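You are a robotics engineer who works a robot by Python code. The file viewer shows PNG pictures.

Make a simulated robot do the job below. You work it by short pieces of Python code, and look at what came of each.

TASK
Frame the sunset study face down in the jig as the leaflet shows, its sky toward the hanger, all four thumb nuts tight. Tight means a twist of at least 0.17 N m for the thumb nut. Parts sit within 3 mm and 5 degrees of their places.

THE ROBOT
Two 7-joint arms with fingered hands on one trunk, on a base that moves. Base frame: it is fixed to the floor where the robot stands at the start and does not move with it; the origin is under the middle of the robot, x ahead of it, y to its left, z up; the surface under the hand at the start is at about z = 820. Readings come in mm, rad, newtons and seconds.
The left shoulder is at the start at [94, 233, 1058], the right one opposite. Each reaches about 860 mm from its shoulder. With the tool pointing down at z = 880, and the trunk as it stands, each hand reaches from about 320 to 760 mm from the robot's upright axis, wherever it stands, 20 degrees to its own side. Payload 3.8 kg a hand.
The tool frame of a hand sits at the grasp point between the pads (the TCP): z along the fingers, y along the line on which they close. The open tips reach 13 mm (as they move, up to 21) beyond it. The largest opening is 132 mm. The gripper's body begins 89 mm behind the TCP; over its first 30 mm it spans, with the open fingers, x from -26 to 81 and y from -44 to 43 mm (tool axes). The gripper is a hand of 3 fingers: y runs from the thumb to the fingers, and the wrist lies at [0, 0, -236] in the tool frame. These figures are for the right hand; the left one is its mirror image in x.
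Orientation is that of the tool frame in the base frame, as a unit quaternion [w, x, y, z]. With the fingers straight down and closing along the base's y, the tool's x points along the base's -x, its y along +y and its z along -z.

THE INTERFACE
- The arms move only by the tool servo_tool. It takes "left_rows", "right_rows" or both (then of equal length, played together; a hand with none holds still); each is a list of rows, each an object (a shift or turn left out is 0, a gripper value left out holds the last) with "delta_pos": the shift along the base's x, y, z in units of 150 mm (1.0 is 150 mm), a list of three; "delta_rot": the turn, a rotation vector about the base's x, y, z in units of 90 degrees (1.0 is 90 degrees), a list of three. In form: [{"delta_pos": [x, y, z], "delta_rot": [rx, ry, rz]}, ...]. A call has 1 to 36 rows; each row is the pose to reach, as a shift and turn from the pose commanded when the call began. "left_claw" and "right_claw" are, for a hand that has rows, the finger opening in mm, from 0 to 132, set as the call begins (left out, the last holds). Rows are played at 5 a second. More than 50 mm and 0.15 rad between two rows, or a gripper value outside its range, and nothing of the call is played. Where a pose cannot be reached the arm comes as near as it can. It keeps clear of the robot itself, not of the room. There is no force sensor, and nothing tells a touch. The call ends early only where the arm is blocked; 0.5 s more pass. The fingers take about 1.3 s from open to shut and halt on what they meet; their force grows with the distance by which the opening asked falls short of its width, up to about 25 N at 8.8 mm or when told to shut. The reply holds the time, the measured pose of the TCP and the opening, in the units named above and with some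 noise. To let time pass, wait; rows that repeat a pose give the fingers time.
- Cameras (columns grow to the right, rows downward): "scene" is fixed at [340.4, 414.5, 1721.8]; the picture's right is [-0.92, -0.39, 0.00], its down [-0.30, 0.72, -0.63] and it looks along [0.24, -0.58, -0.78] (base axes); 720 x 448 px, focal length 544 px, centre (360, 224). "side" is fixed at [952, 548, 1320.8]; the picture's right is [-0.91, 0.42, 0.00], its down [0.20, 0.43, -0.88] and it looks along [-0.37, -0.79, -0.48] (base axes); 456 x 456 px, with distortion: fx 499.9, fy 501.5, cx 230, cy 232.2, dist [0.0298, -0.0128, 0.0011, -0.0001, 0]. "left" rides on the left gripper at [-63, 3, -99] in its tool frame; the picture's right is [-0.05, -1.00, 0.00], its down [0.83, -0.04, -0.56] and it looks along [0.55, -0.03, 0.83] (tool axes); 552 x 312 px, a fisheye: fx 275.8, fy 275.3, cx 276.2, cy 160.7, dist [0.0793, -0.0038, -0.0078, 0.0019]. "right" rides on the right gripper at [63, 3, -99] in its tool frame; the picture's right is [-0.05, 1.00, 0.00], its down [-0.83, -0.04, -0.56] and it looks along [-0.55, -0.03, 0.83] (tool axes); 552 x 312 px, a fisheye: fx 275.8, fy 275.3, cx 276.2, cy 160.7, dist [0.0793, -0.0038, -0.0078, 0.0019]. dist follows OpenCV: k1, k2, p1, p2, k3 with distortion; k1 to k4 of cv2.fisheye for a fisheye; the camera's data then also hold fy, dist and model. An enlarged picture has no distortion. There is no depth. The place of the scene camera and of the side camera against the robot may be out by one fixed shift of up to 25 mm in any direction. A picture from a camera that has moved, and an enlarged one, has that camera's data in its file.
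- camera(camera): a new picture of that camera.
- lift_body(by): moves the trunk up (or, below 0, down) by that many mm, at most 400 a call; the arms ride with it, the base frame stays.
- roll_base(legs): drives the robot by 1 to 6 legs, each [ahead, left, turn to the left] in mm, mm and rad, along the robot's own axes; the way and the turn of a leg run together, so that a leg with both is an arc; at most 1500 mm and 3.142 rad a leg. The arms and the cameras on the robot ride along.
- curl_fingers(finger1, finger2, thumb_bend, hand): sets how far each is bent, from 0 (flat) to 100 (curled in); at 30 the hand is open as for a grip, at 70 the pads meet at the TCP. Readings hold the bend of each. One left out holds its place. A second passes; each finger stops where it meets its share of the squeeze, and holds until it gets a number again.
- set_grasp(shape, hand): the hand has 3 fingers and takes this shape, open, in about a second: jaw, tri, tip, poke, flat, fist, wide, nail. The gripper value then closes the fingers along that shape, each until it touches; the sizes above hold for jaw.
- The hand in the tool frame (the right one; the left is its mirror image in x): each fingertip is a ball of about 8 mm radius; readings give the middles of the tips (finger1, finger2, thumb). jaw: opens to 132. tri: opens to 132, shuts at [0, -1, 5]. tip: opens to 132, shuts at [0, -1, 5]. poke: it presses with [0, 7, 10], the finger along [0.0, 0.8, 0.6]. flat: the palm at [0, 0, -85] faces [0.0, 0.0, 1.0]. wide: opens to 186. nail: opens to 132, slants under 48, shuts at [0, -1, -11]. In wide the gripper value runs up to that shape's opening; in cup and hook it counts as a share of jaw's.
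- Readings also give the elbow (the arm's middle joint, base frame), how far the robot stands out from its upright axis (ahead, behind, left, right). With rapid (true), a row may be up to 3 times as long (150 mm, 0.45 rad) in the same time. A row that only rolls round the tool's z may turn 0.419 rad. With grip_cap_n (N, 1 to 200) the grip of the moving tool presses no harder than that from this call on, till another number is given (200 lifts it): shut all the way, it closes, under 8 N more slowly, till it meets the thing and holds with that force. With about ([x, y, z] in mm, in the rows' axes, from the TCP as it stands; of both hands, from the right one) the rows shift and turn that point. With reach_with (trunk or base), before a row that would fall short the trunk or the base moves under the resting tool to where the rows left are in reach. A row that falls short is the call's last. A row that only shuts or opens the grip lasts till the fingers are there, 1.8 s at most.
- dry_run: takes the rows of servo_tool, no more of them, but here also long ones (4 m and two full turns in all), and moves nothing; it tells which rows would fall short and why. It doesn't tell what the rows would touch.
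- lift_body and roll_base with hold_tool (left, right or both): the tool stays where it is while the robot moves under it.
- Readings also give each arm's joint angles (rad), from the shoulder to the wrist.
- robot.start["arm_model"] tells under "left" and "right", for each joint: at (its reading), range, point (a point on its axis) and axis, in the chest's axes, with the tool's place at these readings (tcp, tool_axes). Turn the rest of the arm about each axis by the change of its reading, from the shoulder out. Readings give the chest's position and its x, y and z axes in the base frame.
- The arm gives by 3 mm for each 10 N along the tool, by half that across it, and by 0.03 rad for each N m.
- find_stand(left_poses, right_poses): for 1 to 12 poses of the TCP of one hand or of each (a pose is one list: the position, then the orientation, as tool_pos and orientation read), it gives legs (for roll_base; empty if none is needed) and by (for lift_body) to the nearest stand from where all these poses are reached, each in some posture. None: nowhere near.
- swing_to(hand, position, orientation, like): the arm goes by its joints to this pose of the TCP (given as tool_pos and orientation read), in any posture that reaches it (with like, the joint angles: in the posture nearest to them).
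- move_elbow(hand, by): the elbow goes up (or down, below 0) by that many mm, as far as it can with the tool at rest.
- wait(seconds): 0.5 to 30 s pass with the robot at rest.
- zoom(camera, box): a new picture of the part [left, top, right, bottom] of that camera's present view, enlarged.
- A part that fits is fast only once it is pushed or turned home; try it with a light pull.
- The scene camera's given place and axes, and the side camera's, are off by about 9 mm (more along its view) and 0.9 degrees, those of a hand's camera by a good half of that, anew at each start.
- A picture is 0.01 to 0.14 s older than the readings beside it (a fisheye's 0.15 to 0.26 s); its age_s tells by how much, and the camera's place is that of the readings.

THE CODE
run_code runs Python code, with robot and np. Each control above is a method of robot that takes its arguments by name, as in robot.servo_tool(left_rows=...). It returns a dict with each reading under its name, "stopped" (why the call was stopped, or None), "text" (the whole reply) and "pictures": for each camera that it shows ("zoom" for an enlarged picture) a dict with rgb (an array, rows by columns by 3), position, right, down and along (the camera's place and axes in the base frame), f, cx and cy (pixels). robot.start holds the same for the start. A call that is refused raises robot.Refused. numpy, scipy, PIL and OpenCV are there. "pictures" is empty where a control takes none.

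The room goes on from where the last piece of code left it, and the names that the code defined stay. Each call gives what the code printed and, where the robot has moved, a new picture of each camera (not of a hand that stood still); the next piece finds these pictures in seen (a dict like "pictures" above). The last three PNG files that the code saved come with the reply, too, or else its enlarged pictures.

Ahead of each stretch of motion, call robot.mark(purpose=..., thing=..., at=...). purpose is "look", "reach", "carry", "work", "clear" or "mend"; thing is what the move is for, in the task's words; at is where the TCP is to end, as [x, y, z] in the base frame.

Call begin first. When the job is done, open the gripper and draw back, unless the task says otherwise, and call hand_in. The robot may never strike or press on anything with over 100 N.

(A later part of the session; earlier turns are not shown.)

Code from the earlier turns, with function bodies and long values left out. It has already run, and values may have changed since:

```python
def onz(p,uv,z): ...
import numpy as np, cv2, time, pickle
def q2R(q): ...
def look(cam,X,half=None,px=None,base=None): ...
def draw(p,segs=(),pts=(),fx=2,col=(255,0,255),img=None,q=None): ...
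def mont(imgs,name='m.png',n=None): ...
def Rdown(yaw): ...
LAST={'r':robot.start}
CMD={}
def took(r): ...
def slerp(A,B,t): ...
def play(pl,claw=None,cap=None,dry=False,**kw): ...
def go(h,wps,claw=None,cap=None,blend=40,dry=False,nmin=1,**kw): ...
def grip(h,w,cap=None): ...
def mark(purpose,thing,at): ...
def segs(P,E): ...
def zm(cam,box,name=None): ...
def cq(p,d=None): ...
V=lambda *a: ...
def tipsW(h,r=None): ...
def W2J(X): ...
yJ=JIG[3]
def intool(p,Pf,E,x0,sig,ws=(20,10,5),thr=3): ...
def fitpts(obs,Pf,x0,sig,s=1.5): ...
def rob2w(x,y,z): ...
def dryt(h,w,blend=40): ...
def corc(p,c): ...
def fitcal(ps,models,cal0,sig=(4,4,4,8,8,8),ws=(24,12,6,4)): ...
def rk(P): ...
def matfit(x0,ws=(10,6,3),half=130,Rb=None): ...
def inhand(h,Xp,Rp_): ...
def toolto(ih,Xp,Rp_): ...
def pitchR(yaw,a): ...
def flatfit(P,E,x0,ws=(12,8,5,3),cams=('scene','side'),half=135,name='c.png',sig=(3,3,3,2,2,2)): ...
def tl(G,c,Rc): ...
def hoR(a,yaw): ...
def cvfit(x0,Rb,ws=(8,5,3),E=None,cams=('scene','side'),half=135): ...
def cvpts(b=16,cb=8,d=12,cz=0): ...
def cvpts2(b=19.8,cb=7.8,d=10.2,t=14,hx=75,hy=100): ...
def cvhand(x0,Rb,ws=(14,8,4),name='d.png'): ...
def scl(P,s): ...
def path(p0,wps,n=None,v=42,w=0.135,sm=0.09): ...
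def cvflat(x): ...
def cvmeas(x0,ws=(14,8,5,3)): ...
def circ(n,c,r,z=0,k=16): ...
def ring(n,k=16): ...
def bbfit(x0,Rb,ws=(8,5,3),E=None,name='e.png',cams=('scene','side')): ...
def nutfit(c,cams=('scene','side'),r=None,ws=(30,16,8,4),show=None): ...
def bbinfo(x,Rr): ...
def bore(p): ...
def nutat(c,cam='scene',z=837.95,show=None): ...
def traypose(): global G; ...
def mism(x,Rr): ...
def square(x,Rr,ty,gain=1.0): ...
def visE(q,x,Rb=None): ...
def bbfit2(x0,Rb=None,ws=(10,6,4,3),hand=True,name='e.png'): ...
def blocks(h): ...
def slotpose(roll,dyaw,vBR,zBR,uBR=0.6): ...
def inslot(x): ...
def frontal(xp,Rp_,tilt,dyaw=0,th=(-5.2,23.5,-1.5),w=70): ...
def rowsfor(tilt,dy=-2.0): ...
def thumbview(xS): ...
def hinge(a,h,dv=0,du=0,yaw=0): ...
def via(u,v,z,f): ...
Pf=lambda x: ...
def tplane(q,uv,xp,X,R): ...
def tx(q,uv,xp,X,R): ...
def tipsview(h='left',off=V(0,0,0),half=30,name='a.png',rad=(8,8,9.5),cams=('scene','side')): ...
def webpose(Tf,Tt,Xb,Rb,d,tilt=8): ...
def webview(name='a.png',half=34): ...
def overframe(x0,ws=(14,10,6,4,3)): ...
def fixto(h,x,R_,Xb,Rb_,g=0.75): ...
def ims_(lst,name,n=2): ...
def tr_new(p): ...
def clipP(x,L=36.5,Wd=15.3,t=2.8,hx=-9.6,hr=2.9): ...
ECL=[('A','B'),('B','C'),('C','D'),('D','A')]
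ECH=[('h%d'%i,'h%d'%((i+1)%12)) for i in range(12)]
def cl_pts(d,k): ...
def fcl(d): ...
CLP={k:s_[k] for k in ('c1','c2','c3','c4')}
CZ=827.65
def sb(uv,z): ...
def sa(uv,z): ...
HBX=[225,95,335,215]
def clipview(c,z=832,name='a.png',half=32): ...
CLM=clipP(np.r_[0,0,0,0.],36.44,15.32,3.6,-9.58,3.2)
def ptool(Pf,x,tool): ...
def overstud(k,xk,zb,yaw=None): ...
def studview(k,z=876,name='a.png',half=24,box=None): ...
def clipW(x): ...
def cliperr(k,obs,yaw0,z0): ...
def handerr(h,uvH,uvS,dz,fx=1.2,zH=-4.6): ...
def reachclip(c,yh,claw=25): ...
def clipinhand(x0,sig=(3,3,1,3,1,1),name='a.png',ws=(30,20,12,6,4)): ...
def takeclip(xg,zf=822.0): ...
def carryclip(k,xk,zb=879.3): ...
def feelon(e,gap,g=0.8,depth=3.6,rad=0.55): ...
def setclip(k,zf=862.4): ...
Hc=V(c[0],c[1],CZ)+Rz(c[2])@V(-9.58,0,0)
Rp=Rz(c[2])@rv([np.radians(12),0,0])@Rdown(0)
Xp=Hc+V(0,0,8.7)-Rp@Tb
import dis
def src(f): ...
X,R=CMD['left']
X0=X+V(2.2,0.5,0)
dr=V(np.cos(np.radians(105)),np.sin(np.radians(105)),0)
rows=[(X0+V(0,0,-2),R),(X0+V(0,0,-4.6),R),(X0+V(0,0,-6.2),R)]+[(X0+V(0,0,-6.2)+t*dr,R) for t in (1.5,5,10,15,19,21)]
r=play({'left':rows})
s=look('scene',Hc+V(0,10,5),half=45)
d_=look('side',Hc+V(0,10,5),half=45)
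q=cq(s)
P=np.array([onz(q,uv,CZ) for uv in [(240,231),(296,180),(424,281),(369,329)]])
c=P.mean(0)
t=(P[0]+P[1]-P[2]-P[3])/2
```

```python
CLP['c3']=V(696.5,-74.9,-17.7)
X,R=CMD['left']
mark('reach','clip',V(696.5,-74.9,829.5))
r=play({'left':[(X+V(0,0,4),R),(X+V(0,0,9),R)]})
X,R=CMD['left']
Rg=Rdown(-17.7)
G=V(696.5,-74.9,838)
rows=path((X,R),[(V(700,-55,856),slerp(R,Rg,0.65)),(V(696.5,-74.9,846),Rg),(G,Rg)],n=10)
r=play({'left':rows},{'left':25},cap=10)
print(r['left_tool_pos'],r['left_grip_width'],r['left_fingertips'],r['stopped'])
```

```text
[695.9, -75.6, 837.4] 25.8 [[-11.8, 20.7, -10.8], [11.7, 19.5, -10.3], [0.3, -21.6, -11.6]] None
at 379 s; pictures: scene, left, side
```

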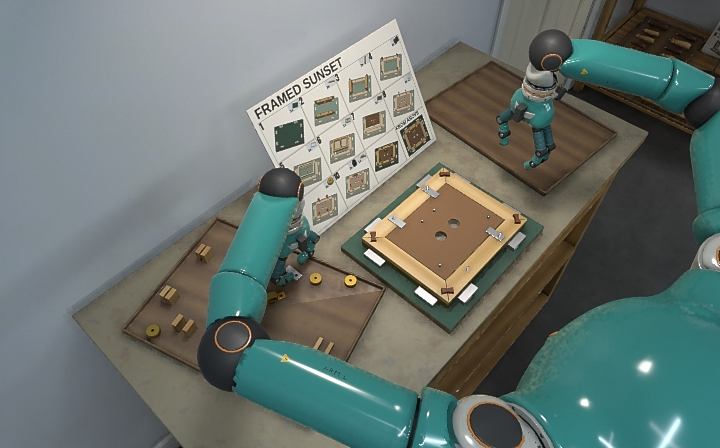

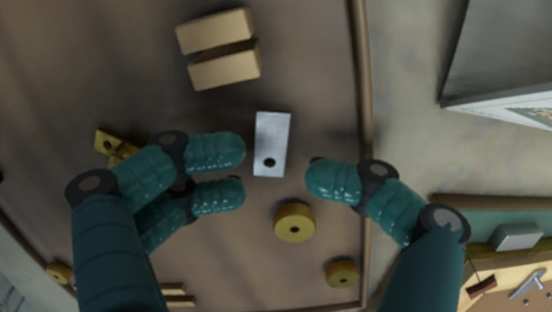

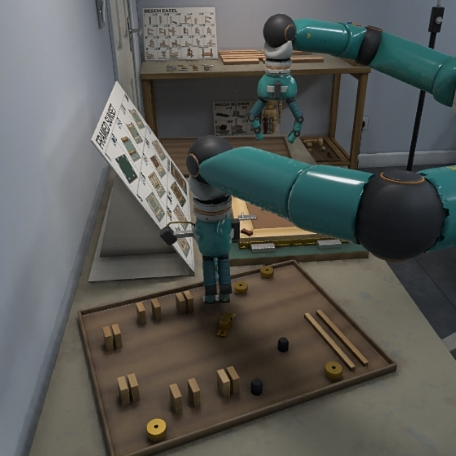

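```python
xg=clipinhand([0,0,837.6-CZ,180,0,0],(3,3,1.2,3,.3,.3))
print(xg)
```

```text
fit [  0.16   3.31  10.68 181.28  -0.03  -0.13] sd [0.23 0.05 0.4  0.18 0.28 0.28] n [4] med 0.09
(array([  0.16,   3.31,  10.68, 181.28,  -0.03,  -0.13]), {'position': array([756.78, -92.68, 937.14]), 'right': array([-0.25, -0.97, -0.  ]), 'down': array([-0.8 ,  0.21,  0.55]), 'along': array([-0.54,  0.14, -0.83]), 'f': 1236.8, 'cx': 257.8, 'cy': 302.6, 'age_s': 0.219, 'rgb': array([[[ 29,  25,  21],
        [ 28,  24,  22],
        [ 29,  26,  24],
        ...,
        [ 94,  88,  78],
        [ 94,  88,  78],
        [ 97,  89,  79]],

       [[ 29,  26,  22],
        [ 30,  27,  23],
        [ 30,  27,  24],
        ...,
        [ 93,  86,  76],
        [ 94,  87,  77],
        [ 95,  87,  78]],

       [[ 30,  26,  22],
        [ 30,  27,  23],
        [ 31,  28,  24],
        ...,
        [ 93,  86,  76],
        [ 95,  87,  77],
        [ 94,  85,  76]],

       ...,

       [[ 94,  83,  69],
        [ 94,  84,  69],
        [ 94,  84,  68],
        ...,
        [102,  90,  75],
        [103,  91,  74],
        [103,  91,  75]],

       [[ 92,  82,  68],
        [ 93,  83,  68],
        [ 93,  84,  68],
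        ...,
        [103,  92,  76],
        [105,  93,  77],
        [103,  91,  75]],

       [[ 91,  82,  68],
        [ 93,  84,  68],
        [ 94,  84,  68],
        ...,
        [104,  93,  77],
        [104,  94,  77],
        [103,  92,  77]]], shape=(552, 552, 3), dtype=uint8), 'cam': 'left', 'sid': 217, 'pos0': array([756.7, -92.8, 937.6]), 'tool': (array([695.82, -75.72, 837.86]), array([[-0.95,  0.3 ,  0.  ],
       [ 0.3 ,  0.95,  0.  ],
       [ 0.  ,  0.  , -1.  ]])), '_g': array([[[ 28.96,  25.39,  21.89],
        [ 29.01,  25.57,  22.56],
        [ 29.2 ,  26.19,  23.52],
        ...,
        [ 93.69,  86.9 ,  77.03],
        [ 94.35,  87.57,  77.67],
        [ 95.21,  87.86,  78.11]],

       [[ 29.39,  26.06,  22.25],
        [ 29.6 ,  26.38,  22.84],
        [ 29.78,  26.76,  23.58],
        ...,
        [ 93.48,  86.4 ,  76.47],
        [ 94.2 ,  86.98,  77.15],
        [ 94.75,  87.06,  77.51]],

       [[ 30.  ,  26.34,  22.54],
        [ 30.1 ,  26.72,  22.94],
        [ 30.2 ,  27.01,  23.24],
        ...,
        [ 93.63,  86.25,  76.43],
        [ 94.3 ,  86.36,  76.73],
        [ 94.32,  86.03,  76.68]],

       ...,

       [[ 93.64,  83.22,  68.77],
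        [ 93.74,  83.69,  68.66],
        [ 93.96,  84.4 ,  68.41],
        ...,
        [102.57,  90.87,  75.24],
        [103.07,  91.14,  75.09],
        [103.15,  91.17,  75.04]],

       [[ 92.65,  82.75,  68.21],
        [ 93.07,  83.31,  68.18],
        [ 93.66,  84.17,  68.18],
        ...,
        [103.56,  92.15,  76.19],
        [103.8 ,  92.25,  76.1 ],
        [103.56,  91.86,  75.82]],

       [[ 92.15,  82.7 ,  68.02],
        [ 92.84,  83.37,  68.03],
        [ 93.91,  84.23,  68.25],
        ...,
        [104.01,  92.81,  76.72],
        [103.94,  92.92,  76.7 ],
        [103.58,  92.39,  76.48]]], shape=(552, 552, 3), dtype=float32)})
at 379 s; pictures: a.png
```

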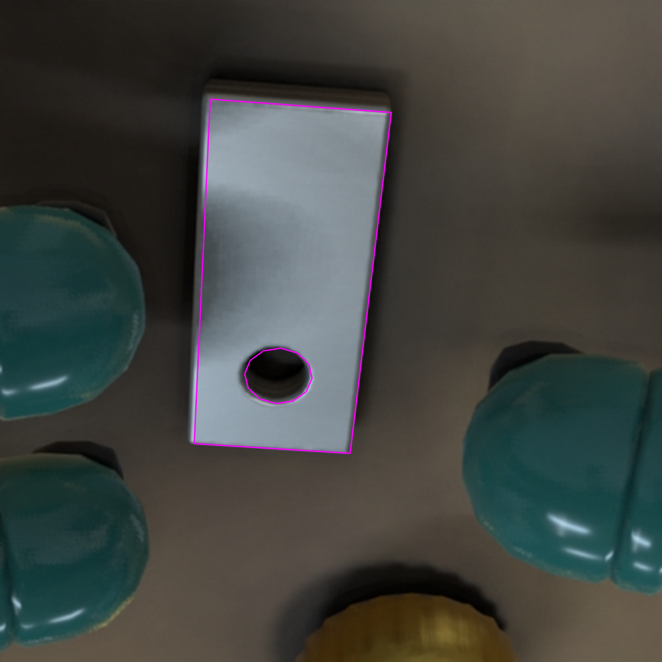

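```python
xg=xg[0]
def short(f):
    print(f.__name__,' '.join((str(i.argrepr) if i.argrepr else i.opname) for i in dis.get_instructions(f) if i.opname not in ('RESUME','PUSH_NULL','PRECALL','CACHE')))
short(takeclip); short(carryclip); short(feelon); short(setclip)
```

```text
takeclip CMD 'left' BINARY_SUBSCR UNPACK_SEQUENCE X, R R V + NULL 0.6 xg 0 BINARY_SUBSCR * 0.6 xg 1 BINARY_SUBSCR 0.2 + * 0 CALL @ d play + NULL 'left' 826.2 823.3 zf BUILD_TUPLE GET_ITER z_ SWAP BUILD_LIST SWAP GET_ITER to L2 z_ V + NULL X 0 BINARY_SUBSCR d 0 BINARY_SUBSCR + X 1 BINARY_SUBSCR d 1 BINARY_SUBSCR + z_ CALL R BUILD_TUPLE LIST_APPEND to L1 END_FOR POP_TOP SWAP z_ BUILD_MAP CALL r grip + NULL 'left' 0 5 CALL r range + NULL 3 CALL GET_ITER to L5 i r 'left_grip_width' BINARY_SUBSCR 12.2 bool(<) to L4 POP_TOP to L6 play + NULL 'left' CMD 'left' BINARY_SUBSCR BUILD_LIST 1 * BUILD_MAP CALL r to L3 END_FOR POP_TOP print + NULL r 'left_tool_pos' BINARY_SUBSCR r 'left_grip_width' BINARY_SUBSCR CALL POP_TOP r RETURN_VALUE SWAP POP_TOP SWAP z_ RERAISE
carryclip overstud + NULL k, xk zb CALL T CMD 'left' BINARY_SUBSCR UNPACK_SEQUENCE X, R T 0 BINARY_SUBSCR X - d 0 d 2 STORE_SUBSCR d np linalg norm + NULL|self d CALL /= d mark + NULL 'carry' 'clip' T 0 BINARY_SUBSCR V + NULL 0 0 16 CALL - CALL POP_TOP X V + NULL 0 0 40 CALL + R BUILD_TUPLE X, d 40 * + V + NULL 0 0 78 CALL + slerp + NULL R, T 1 BINARY_SUBSCR 0.2 CALL BUILD_TUPLE T 0 BINARY_SUBSCR d 25 * - V + NULL 0 0 22 CALL + T 1 BINARY_SUBSCR BUILD_TUPLE T 0 BINARY_SUBSCR V + NULL 0 0 8 CALL + T 1 BINARY_SUBSCR BUILD_TUPLE T BUILD_LIST w path + NULL X V + NULL 0 0 16 CALL + R BUILD_TUPLE w CALL rows, X V + NULL 0 0 3 CALL + R BUILD_TUPLE X V + NULL 0 0 9 CALL + R BUILD_TUPLE X V + NULL 0 0 16 CALL + R BUILD_TUPLE BUILD_LIST path + NULL X V + NULL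 0 0 16 CALL + R BUILD_TUPLE w len + NULL rows CALL 2 + ('n',) CALL_KW + rows contextlib redirect_stdout + NULL|self io StringIO + NULL|self CALL CALL BEFORE_WITH POP_TOP play + NULL 'left' rows BUILD_MAP True ('dry',) CALL_KW rr None None None CALL POP_TOP 'every row' rr 'text' BINARY_SUBSCR CONTAINS_OP to L2 print + NULL rr 'text' BINARY_SUBSCR None 300 BINARY_SLICE CALL POP_TOP None play + NULL 'left' rows BUILD_MAP CALL r print + NULL len + NULL rows CALL r 'left_tool_pos' BINARY_SUBSCR T 0 BINARY_SUBSCR r 'left_grip_width' BINARY_SUBSCR r 'stopped' BINARY_SUBSCR r 'left_joint angles' BINARY_SUBSCR CALL POP_TOP r RETURN_VALUE PUSH_EXC_INFO WITH_EXCEPT_START TO_BOOL to L3 RERAISE POP_TOP POP_EXCEPT POP_TOP POP_TOP to L1 COPY POP_EXCEPT RERAISE
feelon CMD 'left' BINARY_SUBSCR UNPACK_SEQUENCE X, R g UNARY_NEGATIVE np array + NULL|self e 0 BINARY_SUBSCR e 1 BINARY_SUBSCR 0.0 BUILD_LIST CALL * d 0 0 -0.4 gap * BUILD_TUPLE 0 0 gap UNARY_NEGATIVE 0.6 - BUILD_TUPLE rad 0 gap UNARY_NEGATIVE 0.35 depth * - BUILD_TUPLE 0 rad, gap UNARY_NEGATIVE 0.5 depth * - BUILD_TUPLE rad UNARY_NEGATIVE 0 gap UNARY_NEGATIVE 0.65 depth * - BUILD_TUPLE 0 rad UNARY_NEGATIVE 0.6 * gap UNARY_NEGATIVE 0.8 depth * - BUILD_TUPLE 0 0 gap UNARY_NEGATIVE depth - BUILD_TUPLE BUILD_LIST seq play + NULL 'left' seq GET_ITER s_ SWAP BUILD_LIST SWAP GET_ITER to L2 s_, X dJ + NULL d np array + NULL|self s_ CALL + CALL_FUNCTION_EX + R BUILD_TUPLE LIST_APPEND to L1 END_FOR POP_TOP SWAP s_ BUILD_MAP CALL r print + NULL r 'left_tool_pos' BINARY_SUBSCR CMD 'left' BINARY_SUBSCR 0 BINARY_SUBSCR r 'stopped' BINARY_SUBSCR r 'left_grip_width' BINARY_SUBSCR CALL POP_TOP r RETURN_VALUE SWAP POP_TOP SWAP s_ RERAISE
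setclip CMD 'left' BINARY_SUBSCR UNPACK_SEQUENCE X, R max + NULL 2 int + NULL np ceil + NULL|self X 2 BINARY_SUBSCR zf - 3.2 / CALL CALL CALL n play + NULL 'left' np linspace + NULL|self 0 1 n 1 + CALL 1 None BINARY_SLICE GET_ITER t SWAP BUILD_LIST SWAP GET_ITER to L2 t V + NULL X 0 BINARY_SUBSCR X 1 BINARY_SUBSCR X 2 BINARY_SUBSCR zf, X 2 BINARY_SUBSCR - t * + CALL R BUILD_TUPLE LIST_APPEND to L1 END_FOR POP_TOP SWAP t BUILD_MAP CALL r print + NULL r 'left_tool_pos' BINARY_SUBSCR r 'stopped' BINARY_SUBSCR r 'left_grip_width' BINARY_SUBSCR CALL POP_TOP mark + NULL 'clear' 'clip' CMD 'left' BINARY_SUBSCR 0 BINARY_SUBSCR V + NULL 0 0 30 CALL + CALL POP_TOP grip + NULL 'left' 25 10 CALL r zm + NULL 'left' BUILD_LIST (215, 85, 345, 215) LIST_EXTEND CALL h, h RETURN_VALUE SWAP POP_TOP SWAP t RERAISE
at 379 s; pictures: none, as the robot has not moved
```

```python
X,R=CMD['left']
d=R@V(0.6*xg[0],0.7*(xg[1]+0.2),0)
r=play({'left':[(V(X[0]+d[0],X[1]+d[1],z_),R) for z_ in (832,826.4,823.3,822.0)]})
r=grip('left',0,5)
for i in range(3):
    if r['left_grip_width']<12.2: break
    r=play({'left':[CMD['left']]})
print(r['left_tool_pos'],r['left_grip_width'])
xk=clipinhand([0.3,-0.3,-4.4,180,0,0],(3,3,1.2,3,.3,.3))[0]
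```

```text
[696.4, -73.3, 823.7] 10.7
fit [ -0.14   0.29  -6.24 179.86   0.08  -0.11] sd [0.23 0.04 0.35 0.21 0.28 0.27] n [4] med 0.15
at 382 s; pictures: scene, left, side, a.png
```

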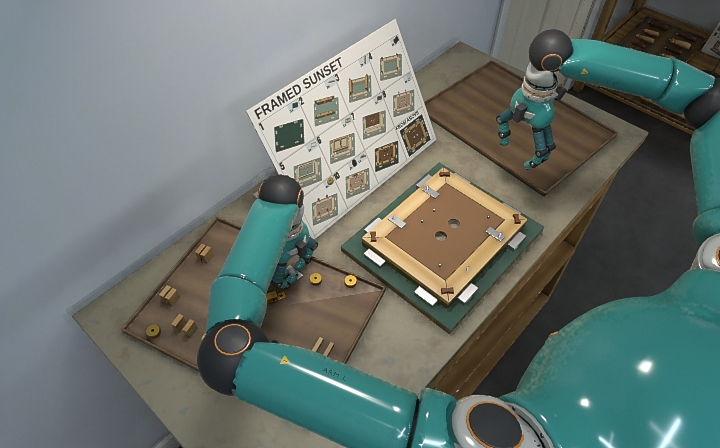

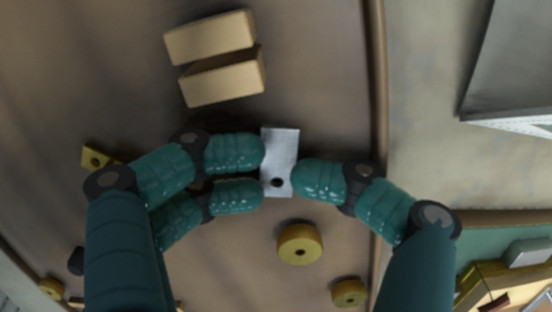

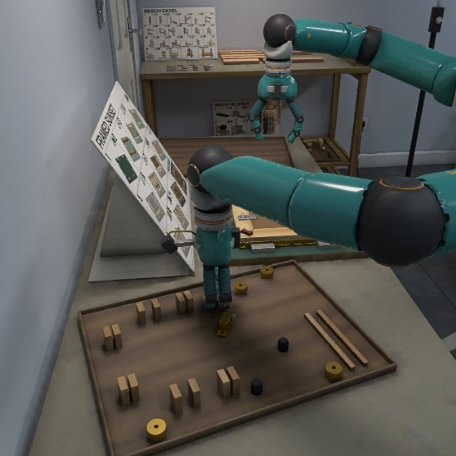

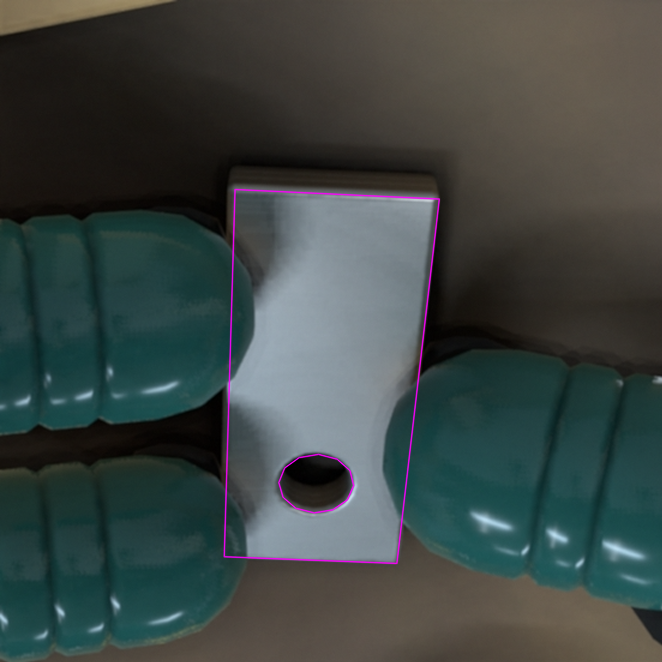

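```python
r=carryclip('NL',np.r_[0.3,-0.1,-4.5,180,0,0.])
o=studview('NL',box=[235,105,330,220])
print(type(o),len(o))
```

```text
17 [387.1, -191.7, 879.0] [ 388.38 -191.89  878.4 ] 10.3 None [2.133, 0.7, -1.332, 1.93, -1.421, 1.531, 0.401]
<class 'tuple'> 4
at 386 s; pictures: scene, left, side, a.png
```

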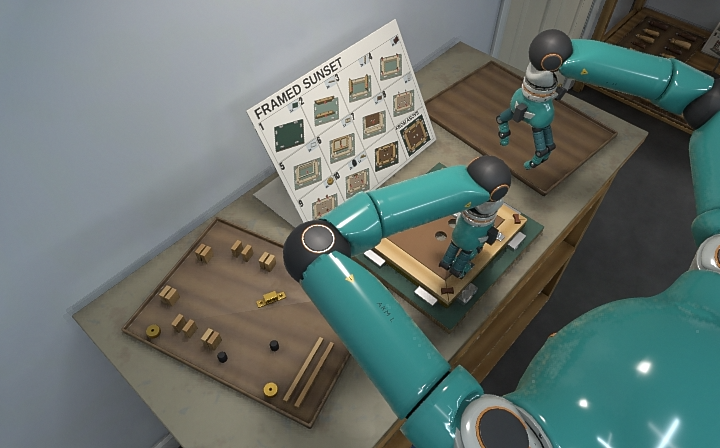

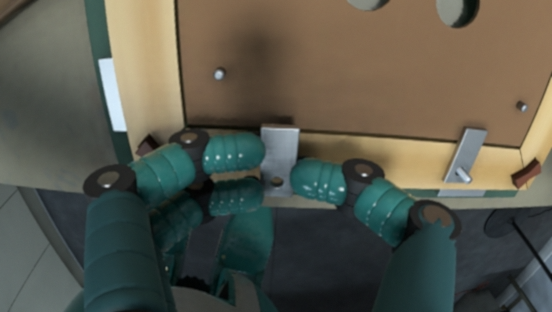

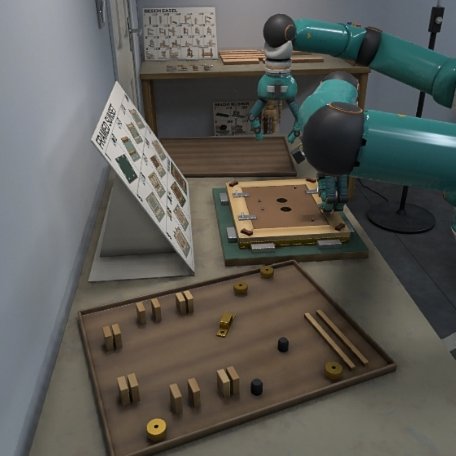

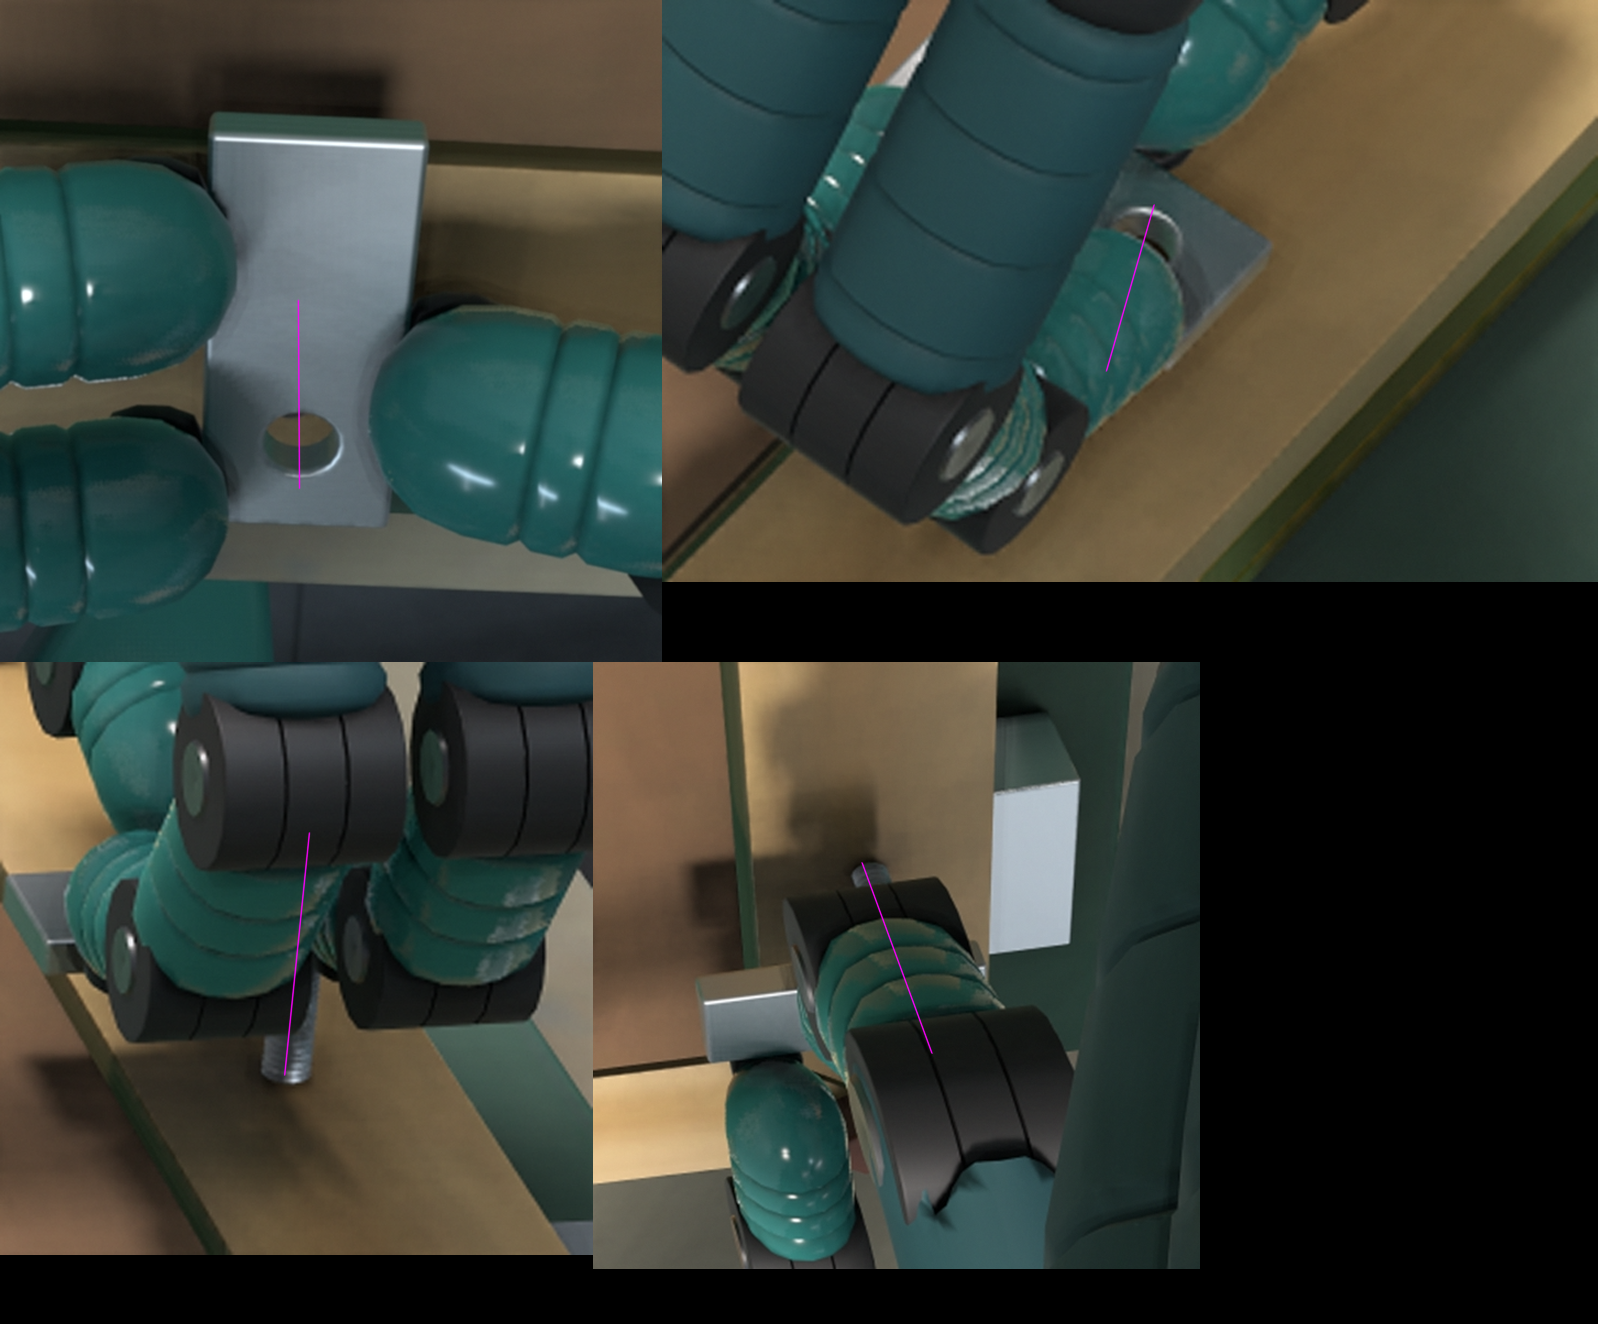

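```python
short(fitpts); short(cliperr); short(clipW); short(handerr)
for c in fitpts.__code__.co_consts:
    if hasattr(c,'co_code'): print(' '.join((str(i.argrepr) if i.argrepr else i.opname) for i in dis.get_instructions(c)))
```

```text
fitpts obs Pf s Pf obs s BUILD_TUPLE <code object f at 0x563f310c8290, file "code71", line 8> MAKE_FUNCTION closure f solve + NULL 'x' x0 BUILD_MAP f 'x' x0, sig BUILD_TUPLE BUILD_MAP True ('cov',) CALL_KW UNPACK_SEQUENCE d, sd print + NULL 'fit' d 'x' BINARY_SUBSCR 'sd' sd 'x' BINARY_SUBSCR 'res' np round + NULL|self f d CALL s * 0 CALL CALL POP_TOP d 'x' BINARY_SUBSCR RETURN_VALUE
cliperr STUD k BINARY_SUBSCR UNPACK_SEQUENCE u, v np r_ u 9.58 np cos + NULL|self np radians + NULL|self yaw0 CALL CALL * + v, z0 yaw0 0 0.0 BUILD_TUPLE BINARY_SUBSCR x0 fitpts + NULL obs clipW x0 BUILD_LIST (5, 5, 3, 2, 1, 1) LIST_EXTEND CALL x W2J + NULL clipW + NULL x CALL 'H' BINARY_SUBSCR CALL Hh, Hh None 2 BINARY_SLICE STUD k BINARY_SUBSCR - e print + NULL 'hole-stud' np round + NULL|self e 2 CALL 'top z' round + NULL Hh 2 BINARY_SUBSCR 2 CALL CALL POP_TOP x, e BUILD_TUPLE RETURN_VALUE
clipW place6 + NULL CLM x CALL RETURN_VALUE
handerr cor + NULL h CALL q, h 'tool' BINARY_SUBSCR UNPACK_SEQUENCE Xt, Rt hitplane + NULL q np array + NULL|self uvH CALL fx / Xt, Rt V + NULL 0 0 zH CALL @ + Rt None None BUILD_SLICE 2 BUILD_TUPLE BINARY_SUBSCR CALL Hh onz + NULL q np array + NULL|self uvS CALL fx / Hh 2 BINARY_SUBSCR dz - CALL S_ W2J + NULL Hh CALL None 2 BINARY_SLICE W2J + NULL S_ CALL None 2 BINARY_SLICE - e print + NULL 'hand: hole-stud' np round + NULL|self e 2 CALL CALL POP_TOP e RETURN_VALUE
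COPY_FREE_VARS RESUME Pf PUSH_NULL d 'x' BINARY_SUBSCR CALL P np concatenate + NULL|self obs GET_ITER q sc o ob k SWAP BUILD_LIST SWAP GET_ITER to L4 UNPACK_SEQUENCE q, sc o, ob proj + NULL q, ob GET_ITER k SWAP BUILD_LIST SWAP GET_ITER to L3 k, P k BINARY_SUBSCR LIST_APPEND to L2 END_FOR POP_TOP SWAP k CALL sc * V + NULL o CALL_FUNCTION_EX - np array + NULL|self list + NULL ob values + NULL|self CALL CALL CALL - ravel + NULL|self CALL s / LIST_APPEND to L1 END_FOR POP_TOP SWAP k ob o sc q CALL RETURN_VALUE SWAP POP_TOP SWAP k RERAISE SWAP POP_TOP SWAP k ob o sc q RERAISE
at 386 s; pictures: none, as the robot has not moved
```

```python
h,s,d_,rr=o
x,e=cliperr('NL',[(cq(s),1.3,(-662,0),{'A':(1271,243),'H':(1149,236)}),(cq(d_),1.3,(0,-662),{'B':(7,874),'C':(46,943)})],0,882)
P=clipW(x)
mont([draw(s,segs(P,ECL+ECH),fx=1.8),draw(d_,segs(P,ECL+ECH),fx=1.8)],'a.png',2)
print(W2J(LAST['r']['left_tool_pos']),W2J(CMD['left'][0]))
```

```text
fit [-82.59  53.36 882.61   0.02  -0.37   0.12] sd [0.1  0.26 0.27 0.59 0.7  0.72] res [ 3. -1. -2.  4. -0.  1. -0. -1.]
hole-stud [ 0.28 -1.29] top z 882.63
[-83.83  54.5  879.  ] [-82.57  54.75 878.4 ]
at 386 s; pictures: none, as the robot has not moved
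```

```python
mont([draw(s,segs(P,ECL+ECH),fx=2.6)[250:900,900:1700],draw(d_,segs(P,ECL+ECH),fx=2)[300:900,:800]],'a.png',2)
xk=clipinhand([0.3,-0.3,-4.4,180,0,0],(3,3,1.2,3,.3,.3),name='b.png')[0]
Xt,Rt=np.array(LAST['r']['left_tool_pos']),q2R(LAST['r']['left_orientation'])
Hh=Xt+Rt@ptool(CLM,xk,V(0,0,0),np.eye(3))['H'] if False else None
```

```text
fit [ -0.11   0.64  -5.47 179.69   0.04   0.21] sd [0.19 0.05 0.29 0.17 0.27 0.23] n [4] med 0.14
at 386 s; pictures: a.png, b.png
```

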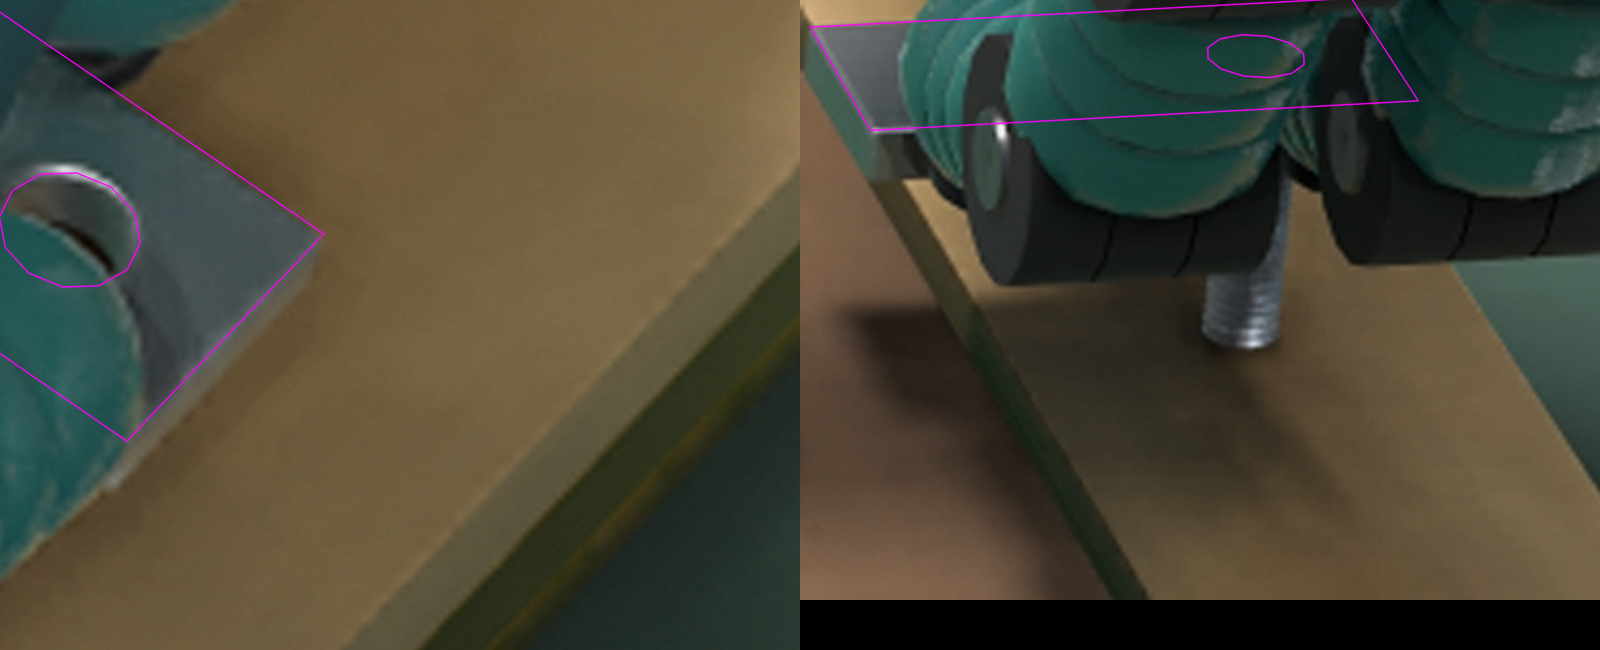

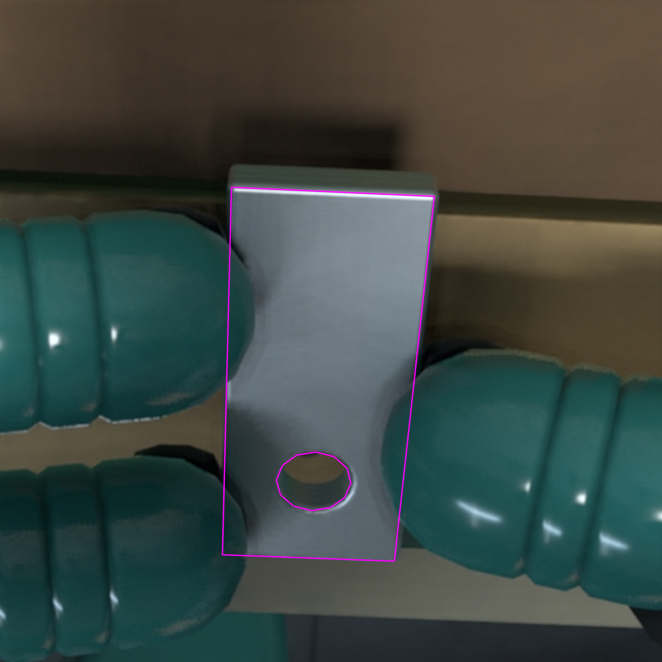

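```python
r=feelon(V(0.2,-1.15),1.7)
o=studview('NL',box=[235,105,330,220])
```

```text
[387.3, -190.0, 873.4] [ 388.53 -190.97  873.1 ] None 9.8
at 388 s; pictures: scene, left, side, a.png
```

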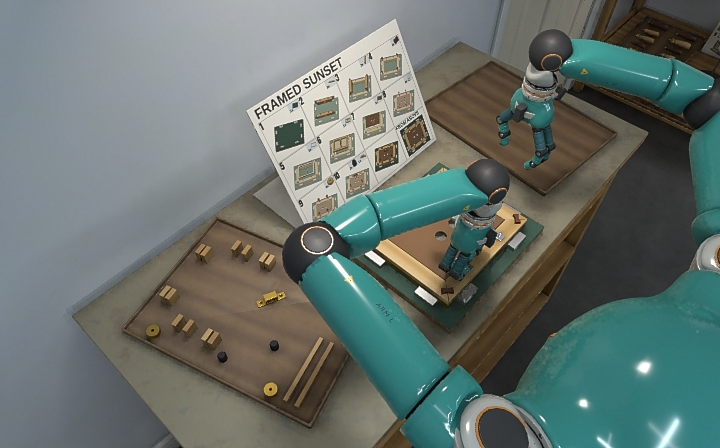

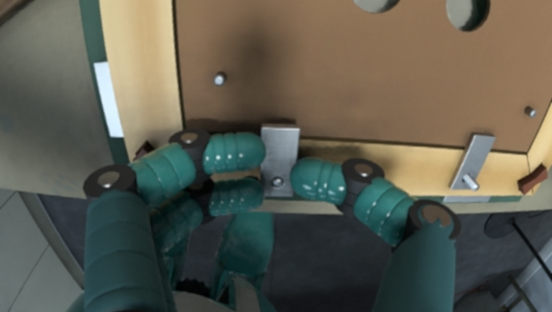

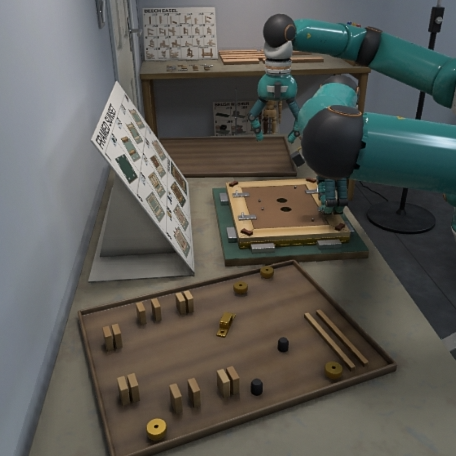

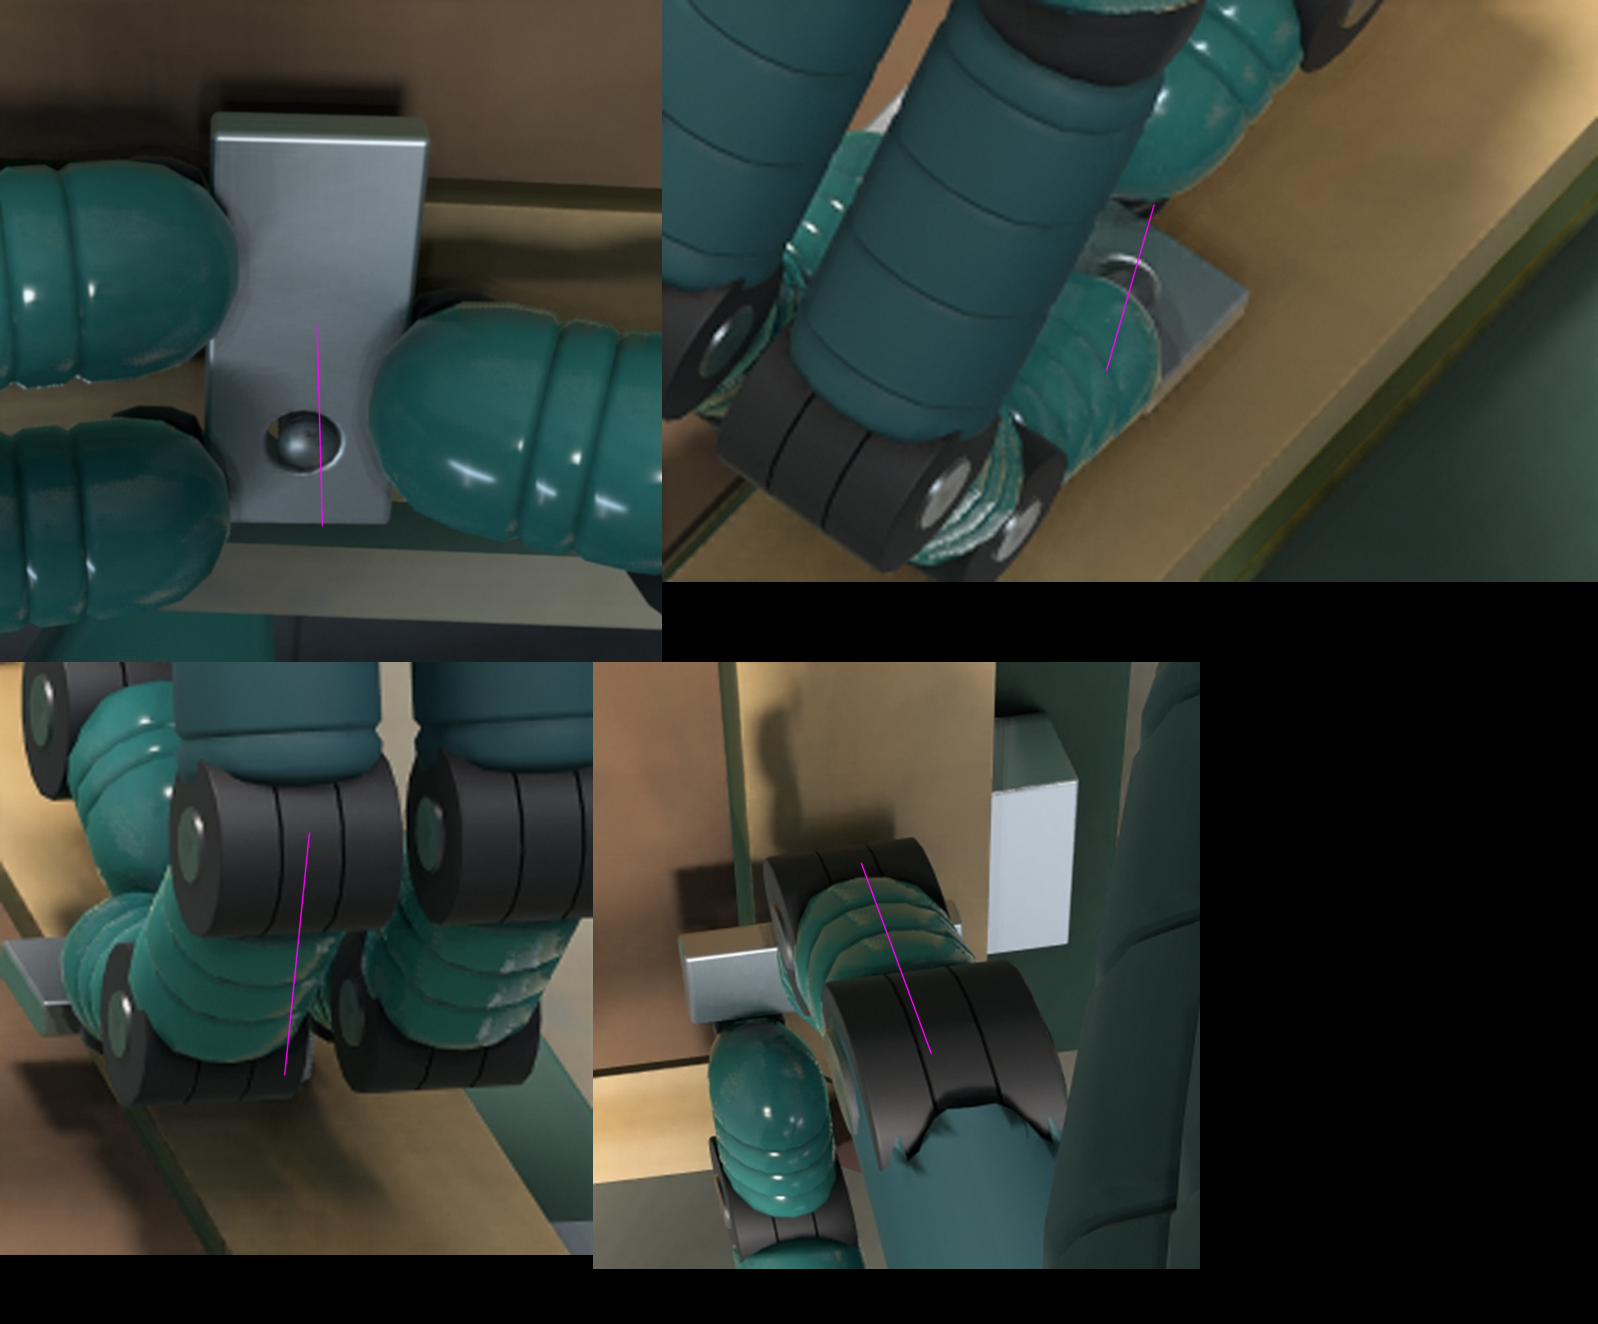

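```python
h=setclip('NL')
print(LAST['r']['left_tool_pos'],LAST['r']['left_grip_width'])
mont([h['rgb']],'a.png',1)
```

```text
[387.0, -190.9, 862.6] None 10.0
[386.6, -191.4, 861.0] 24.3
at 390 s; pictures: scene, left, side, a.png
```

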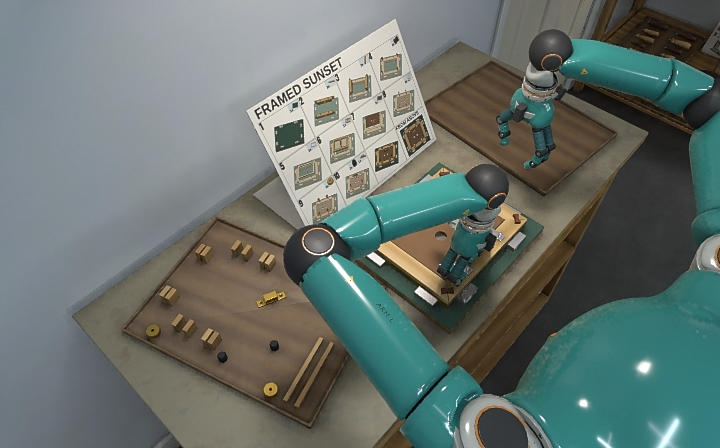

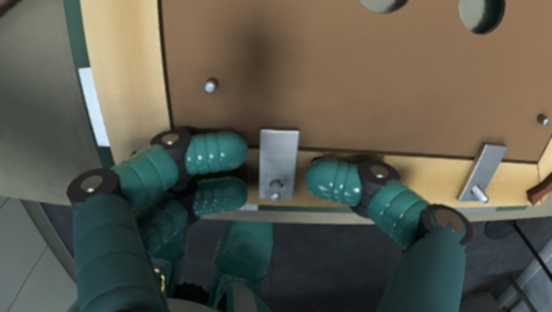

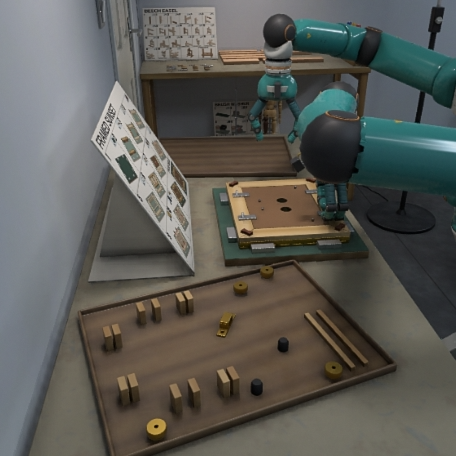

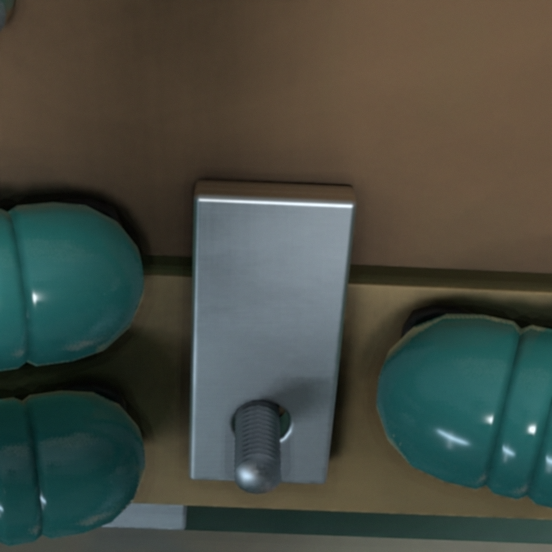

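```python
a=zm('scene',[335,150,425,206])
b=zm('scene',[295,160,385,216])
c_=look('side',V(871,146,832),half=25)
e_=look('side',V(620,158,832),half=25)
mont([a['rgb'],b['rgb']],'a.png',2)
mont([c_['rgb'],e_['rgb'],look('side',V(647.7,-72.4,832),half=25)['rgb'],look('side',V(583,-94.6,832),half=25)['rgb']],'b.png',4)
```

```text
at 390 s; pictures: a.png, b.png
```

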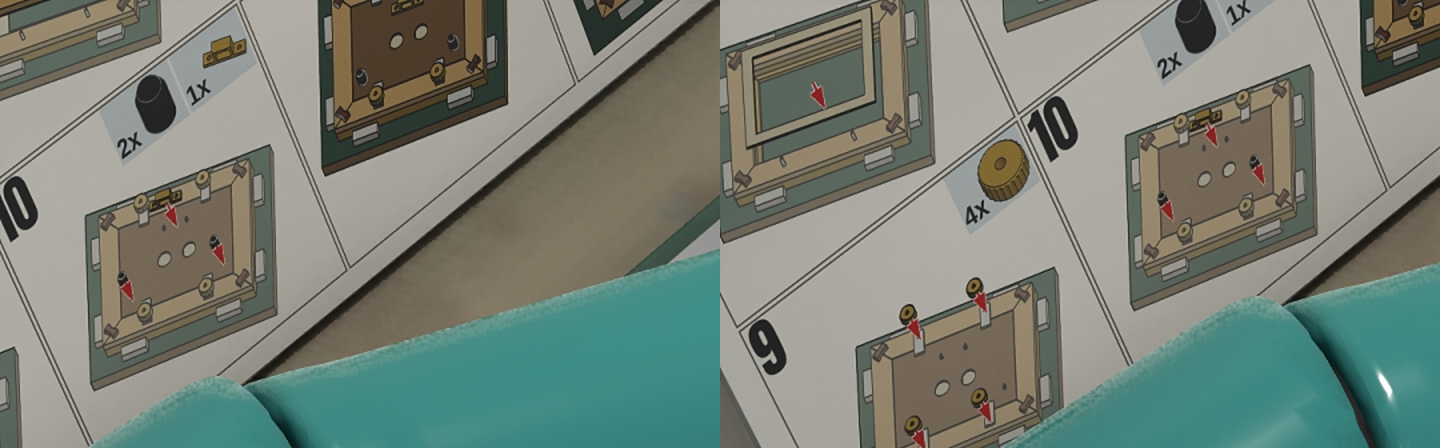

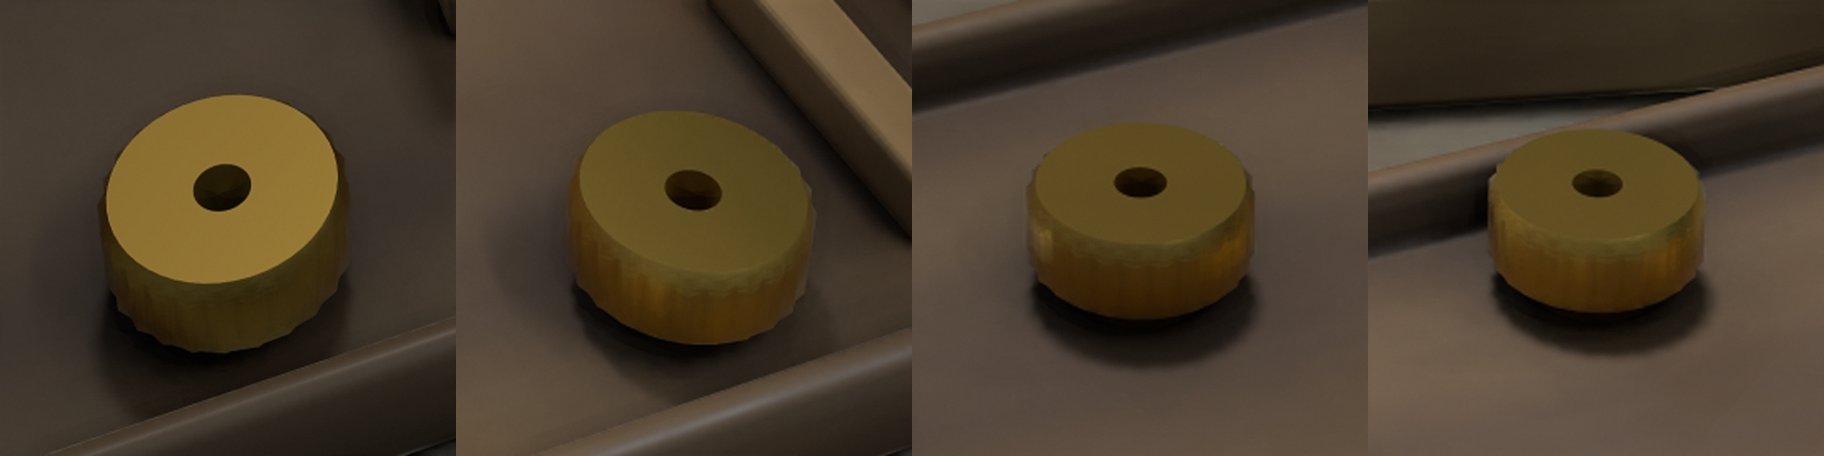

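```python
X,R=CMD['left']
mark('clear','clip',X+V(0,0,45))
r=play({'left':path((X,R),[(X+V(0,0,22),R),(X+V(12,6,52),Rdown(yJ+6))],n=5)})
r=took(robot.set_grasp(shape='jaw',hand='left'))
print(LAST['r']['left_tool_pos'],LAST['r']['left_grip_width'])
NUT={'n1':V(620.2,158.7),'n2':V(647.7,-72.4),'n3':V(583.0,-94.6),'n4':V(871.1,146.1)}
def overnut(c,yaw,z,off=2.15):
    R=Rdown(yaw); return V(c[0],c[1],z)-R@V(0,off,0),R
X,R=CMD['left']
G=overnut(NUT['n2'],80,852)
w=[(V(560,-112,915),Rdown(50)),(G[0]+V(-6,-3,28),G[1]),G]
rows=path((X,R),w)
print(len(rows))
rr=play({'left':rows},dry=True)
```

```text
[401.1, -185.7, 914.3] 130.3
15
DRY 15 rows: every row is in reach
left fingertips at the last pose, as now bent (base frame): [[579.0, -48.0, 847.0], [576.0, -72.0, 847.0], [721.0, -86.0, 847.0]]
at 392 s; pictures: scene, left, side
```

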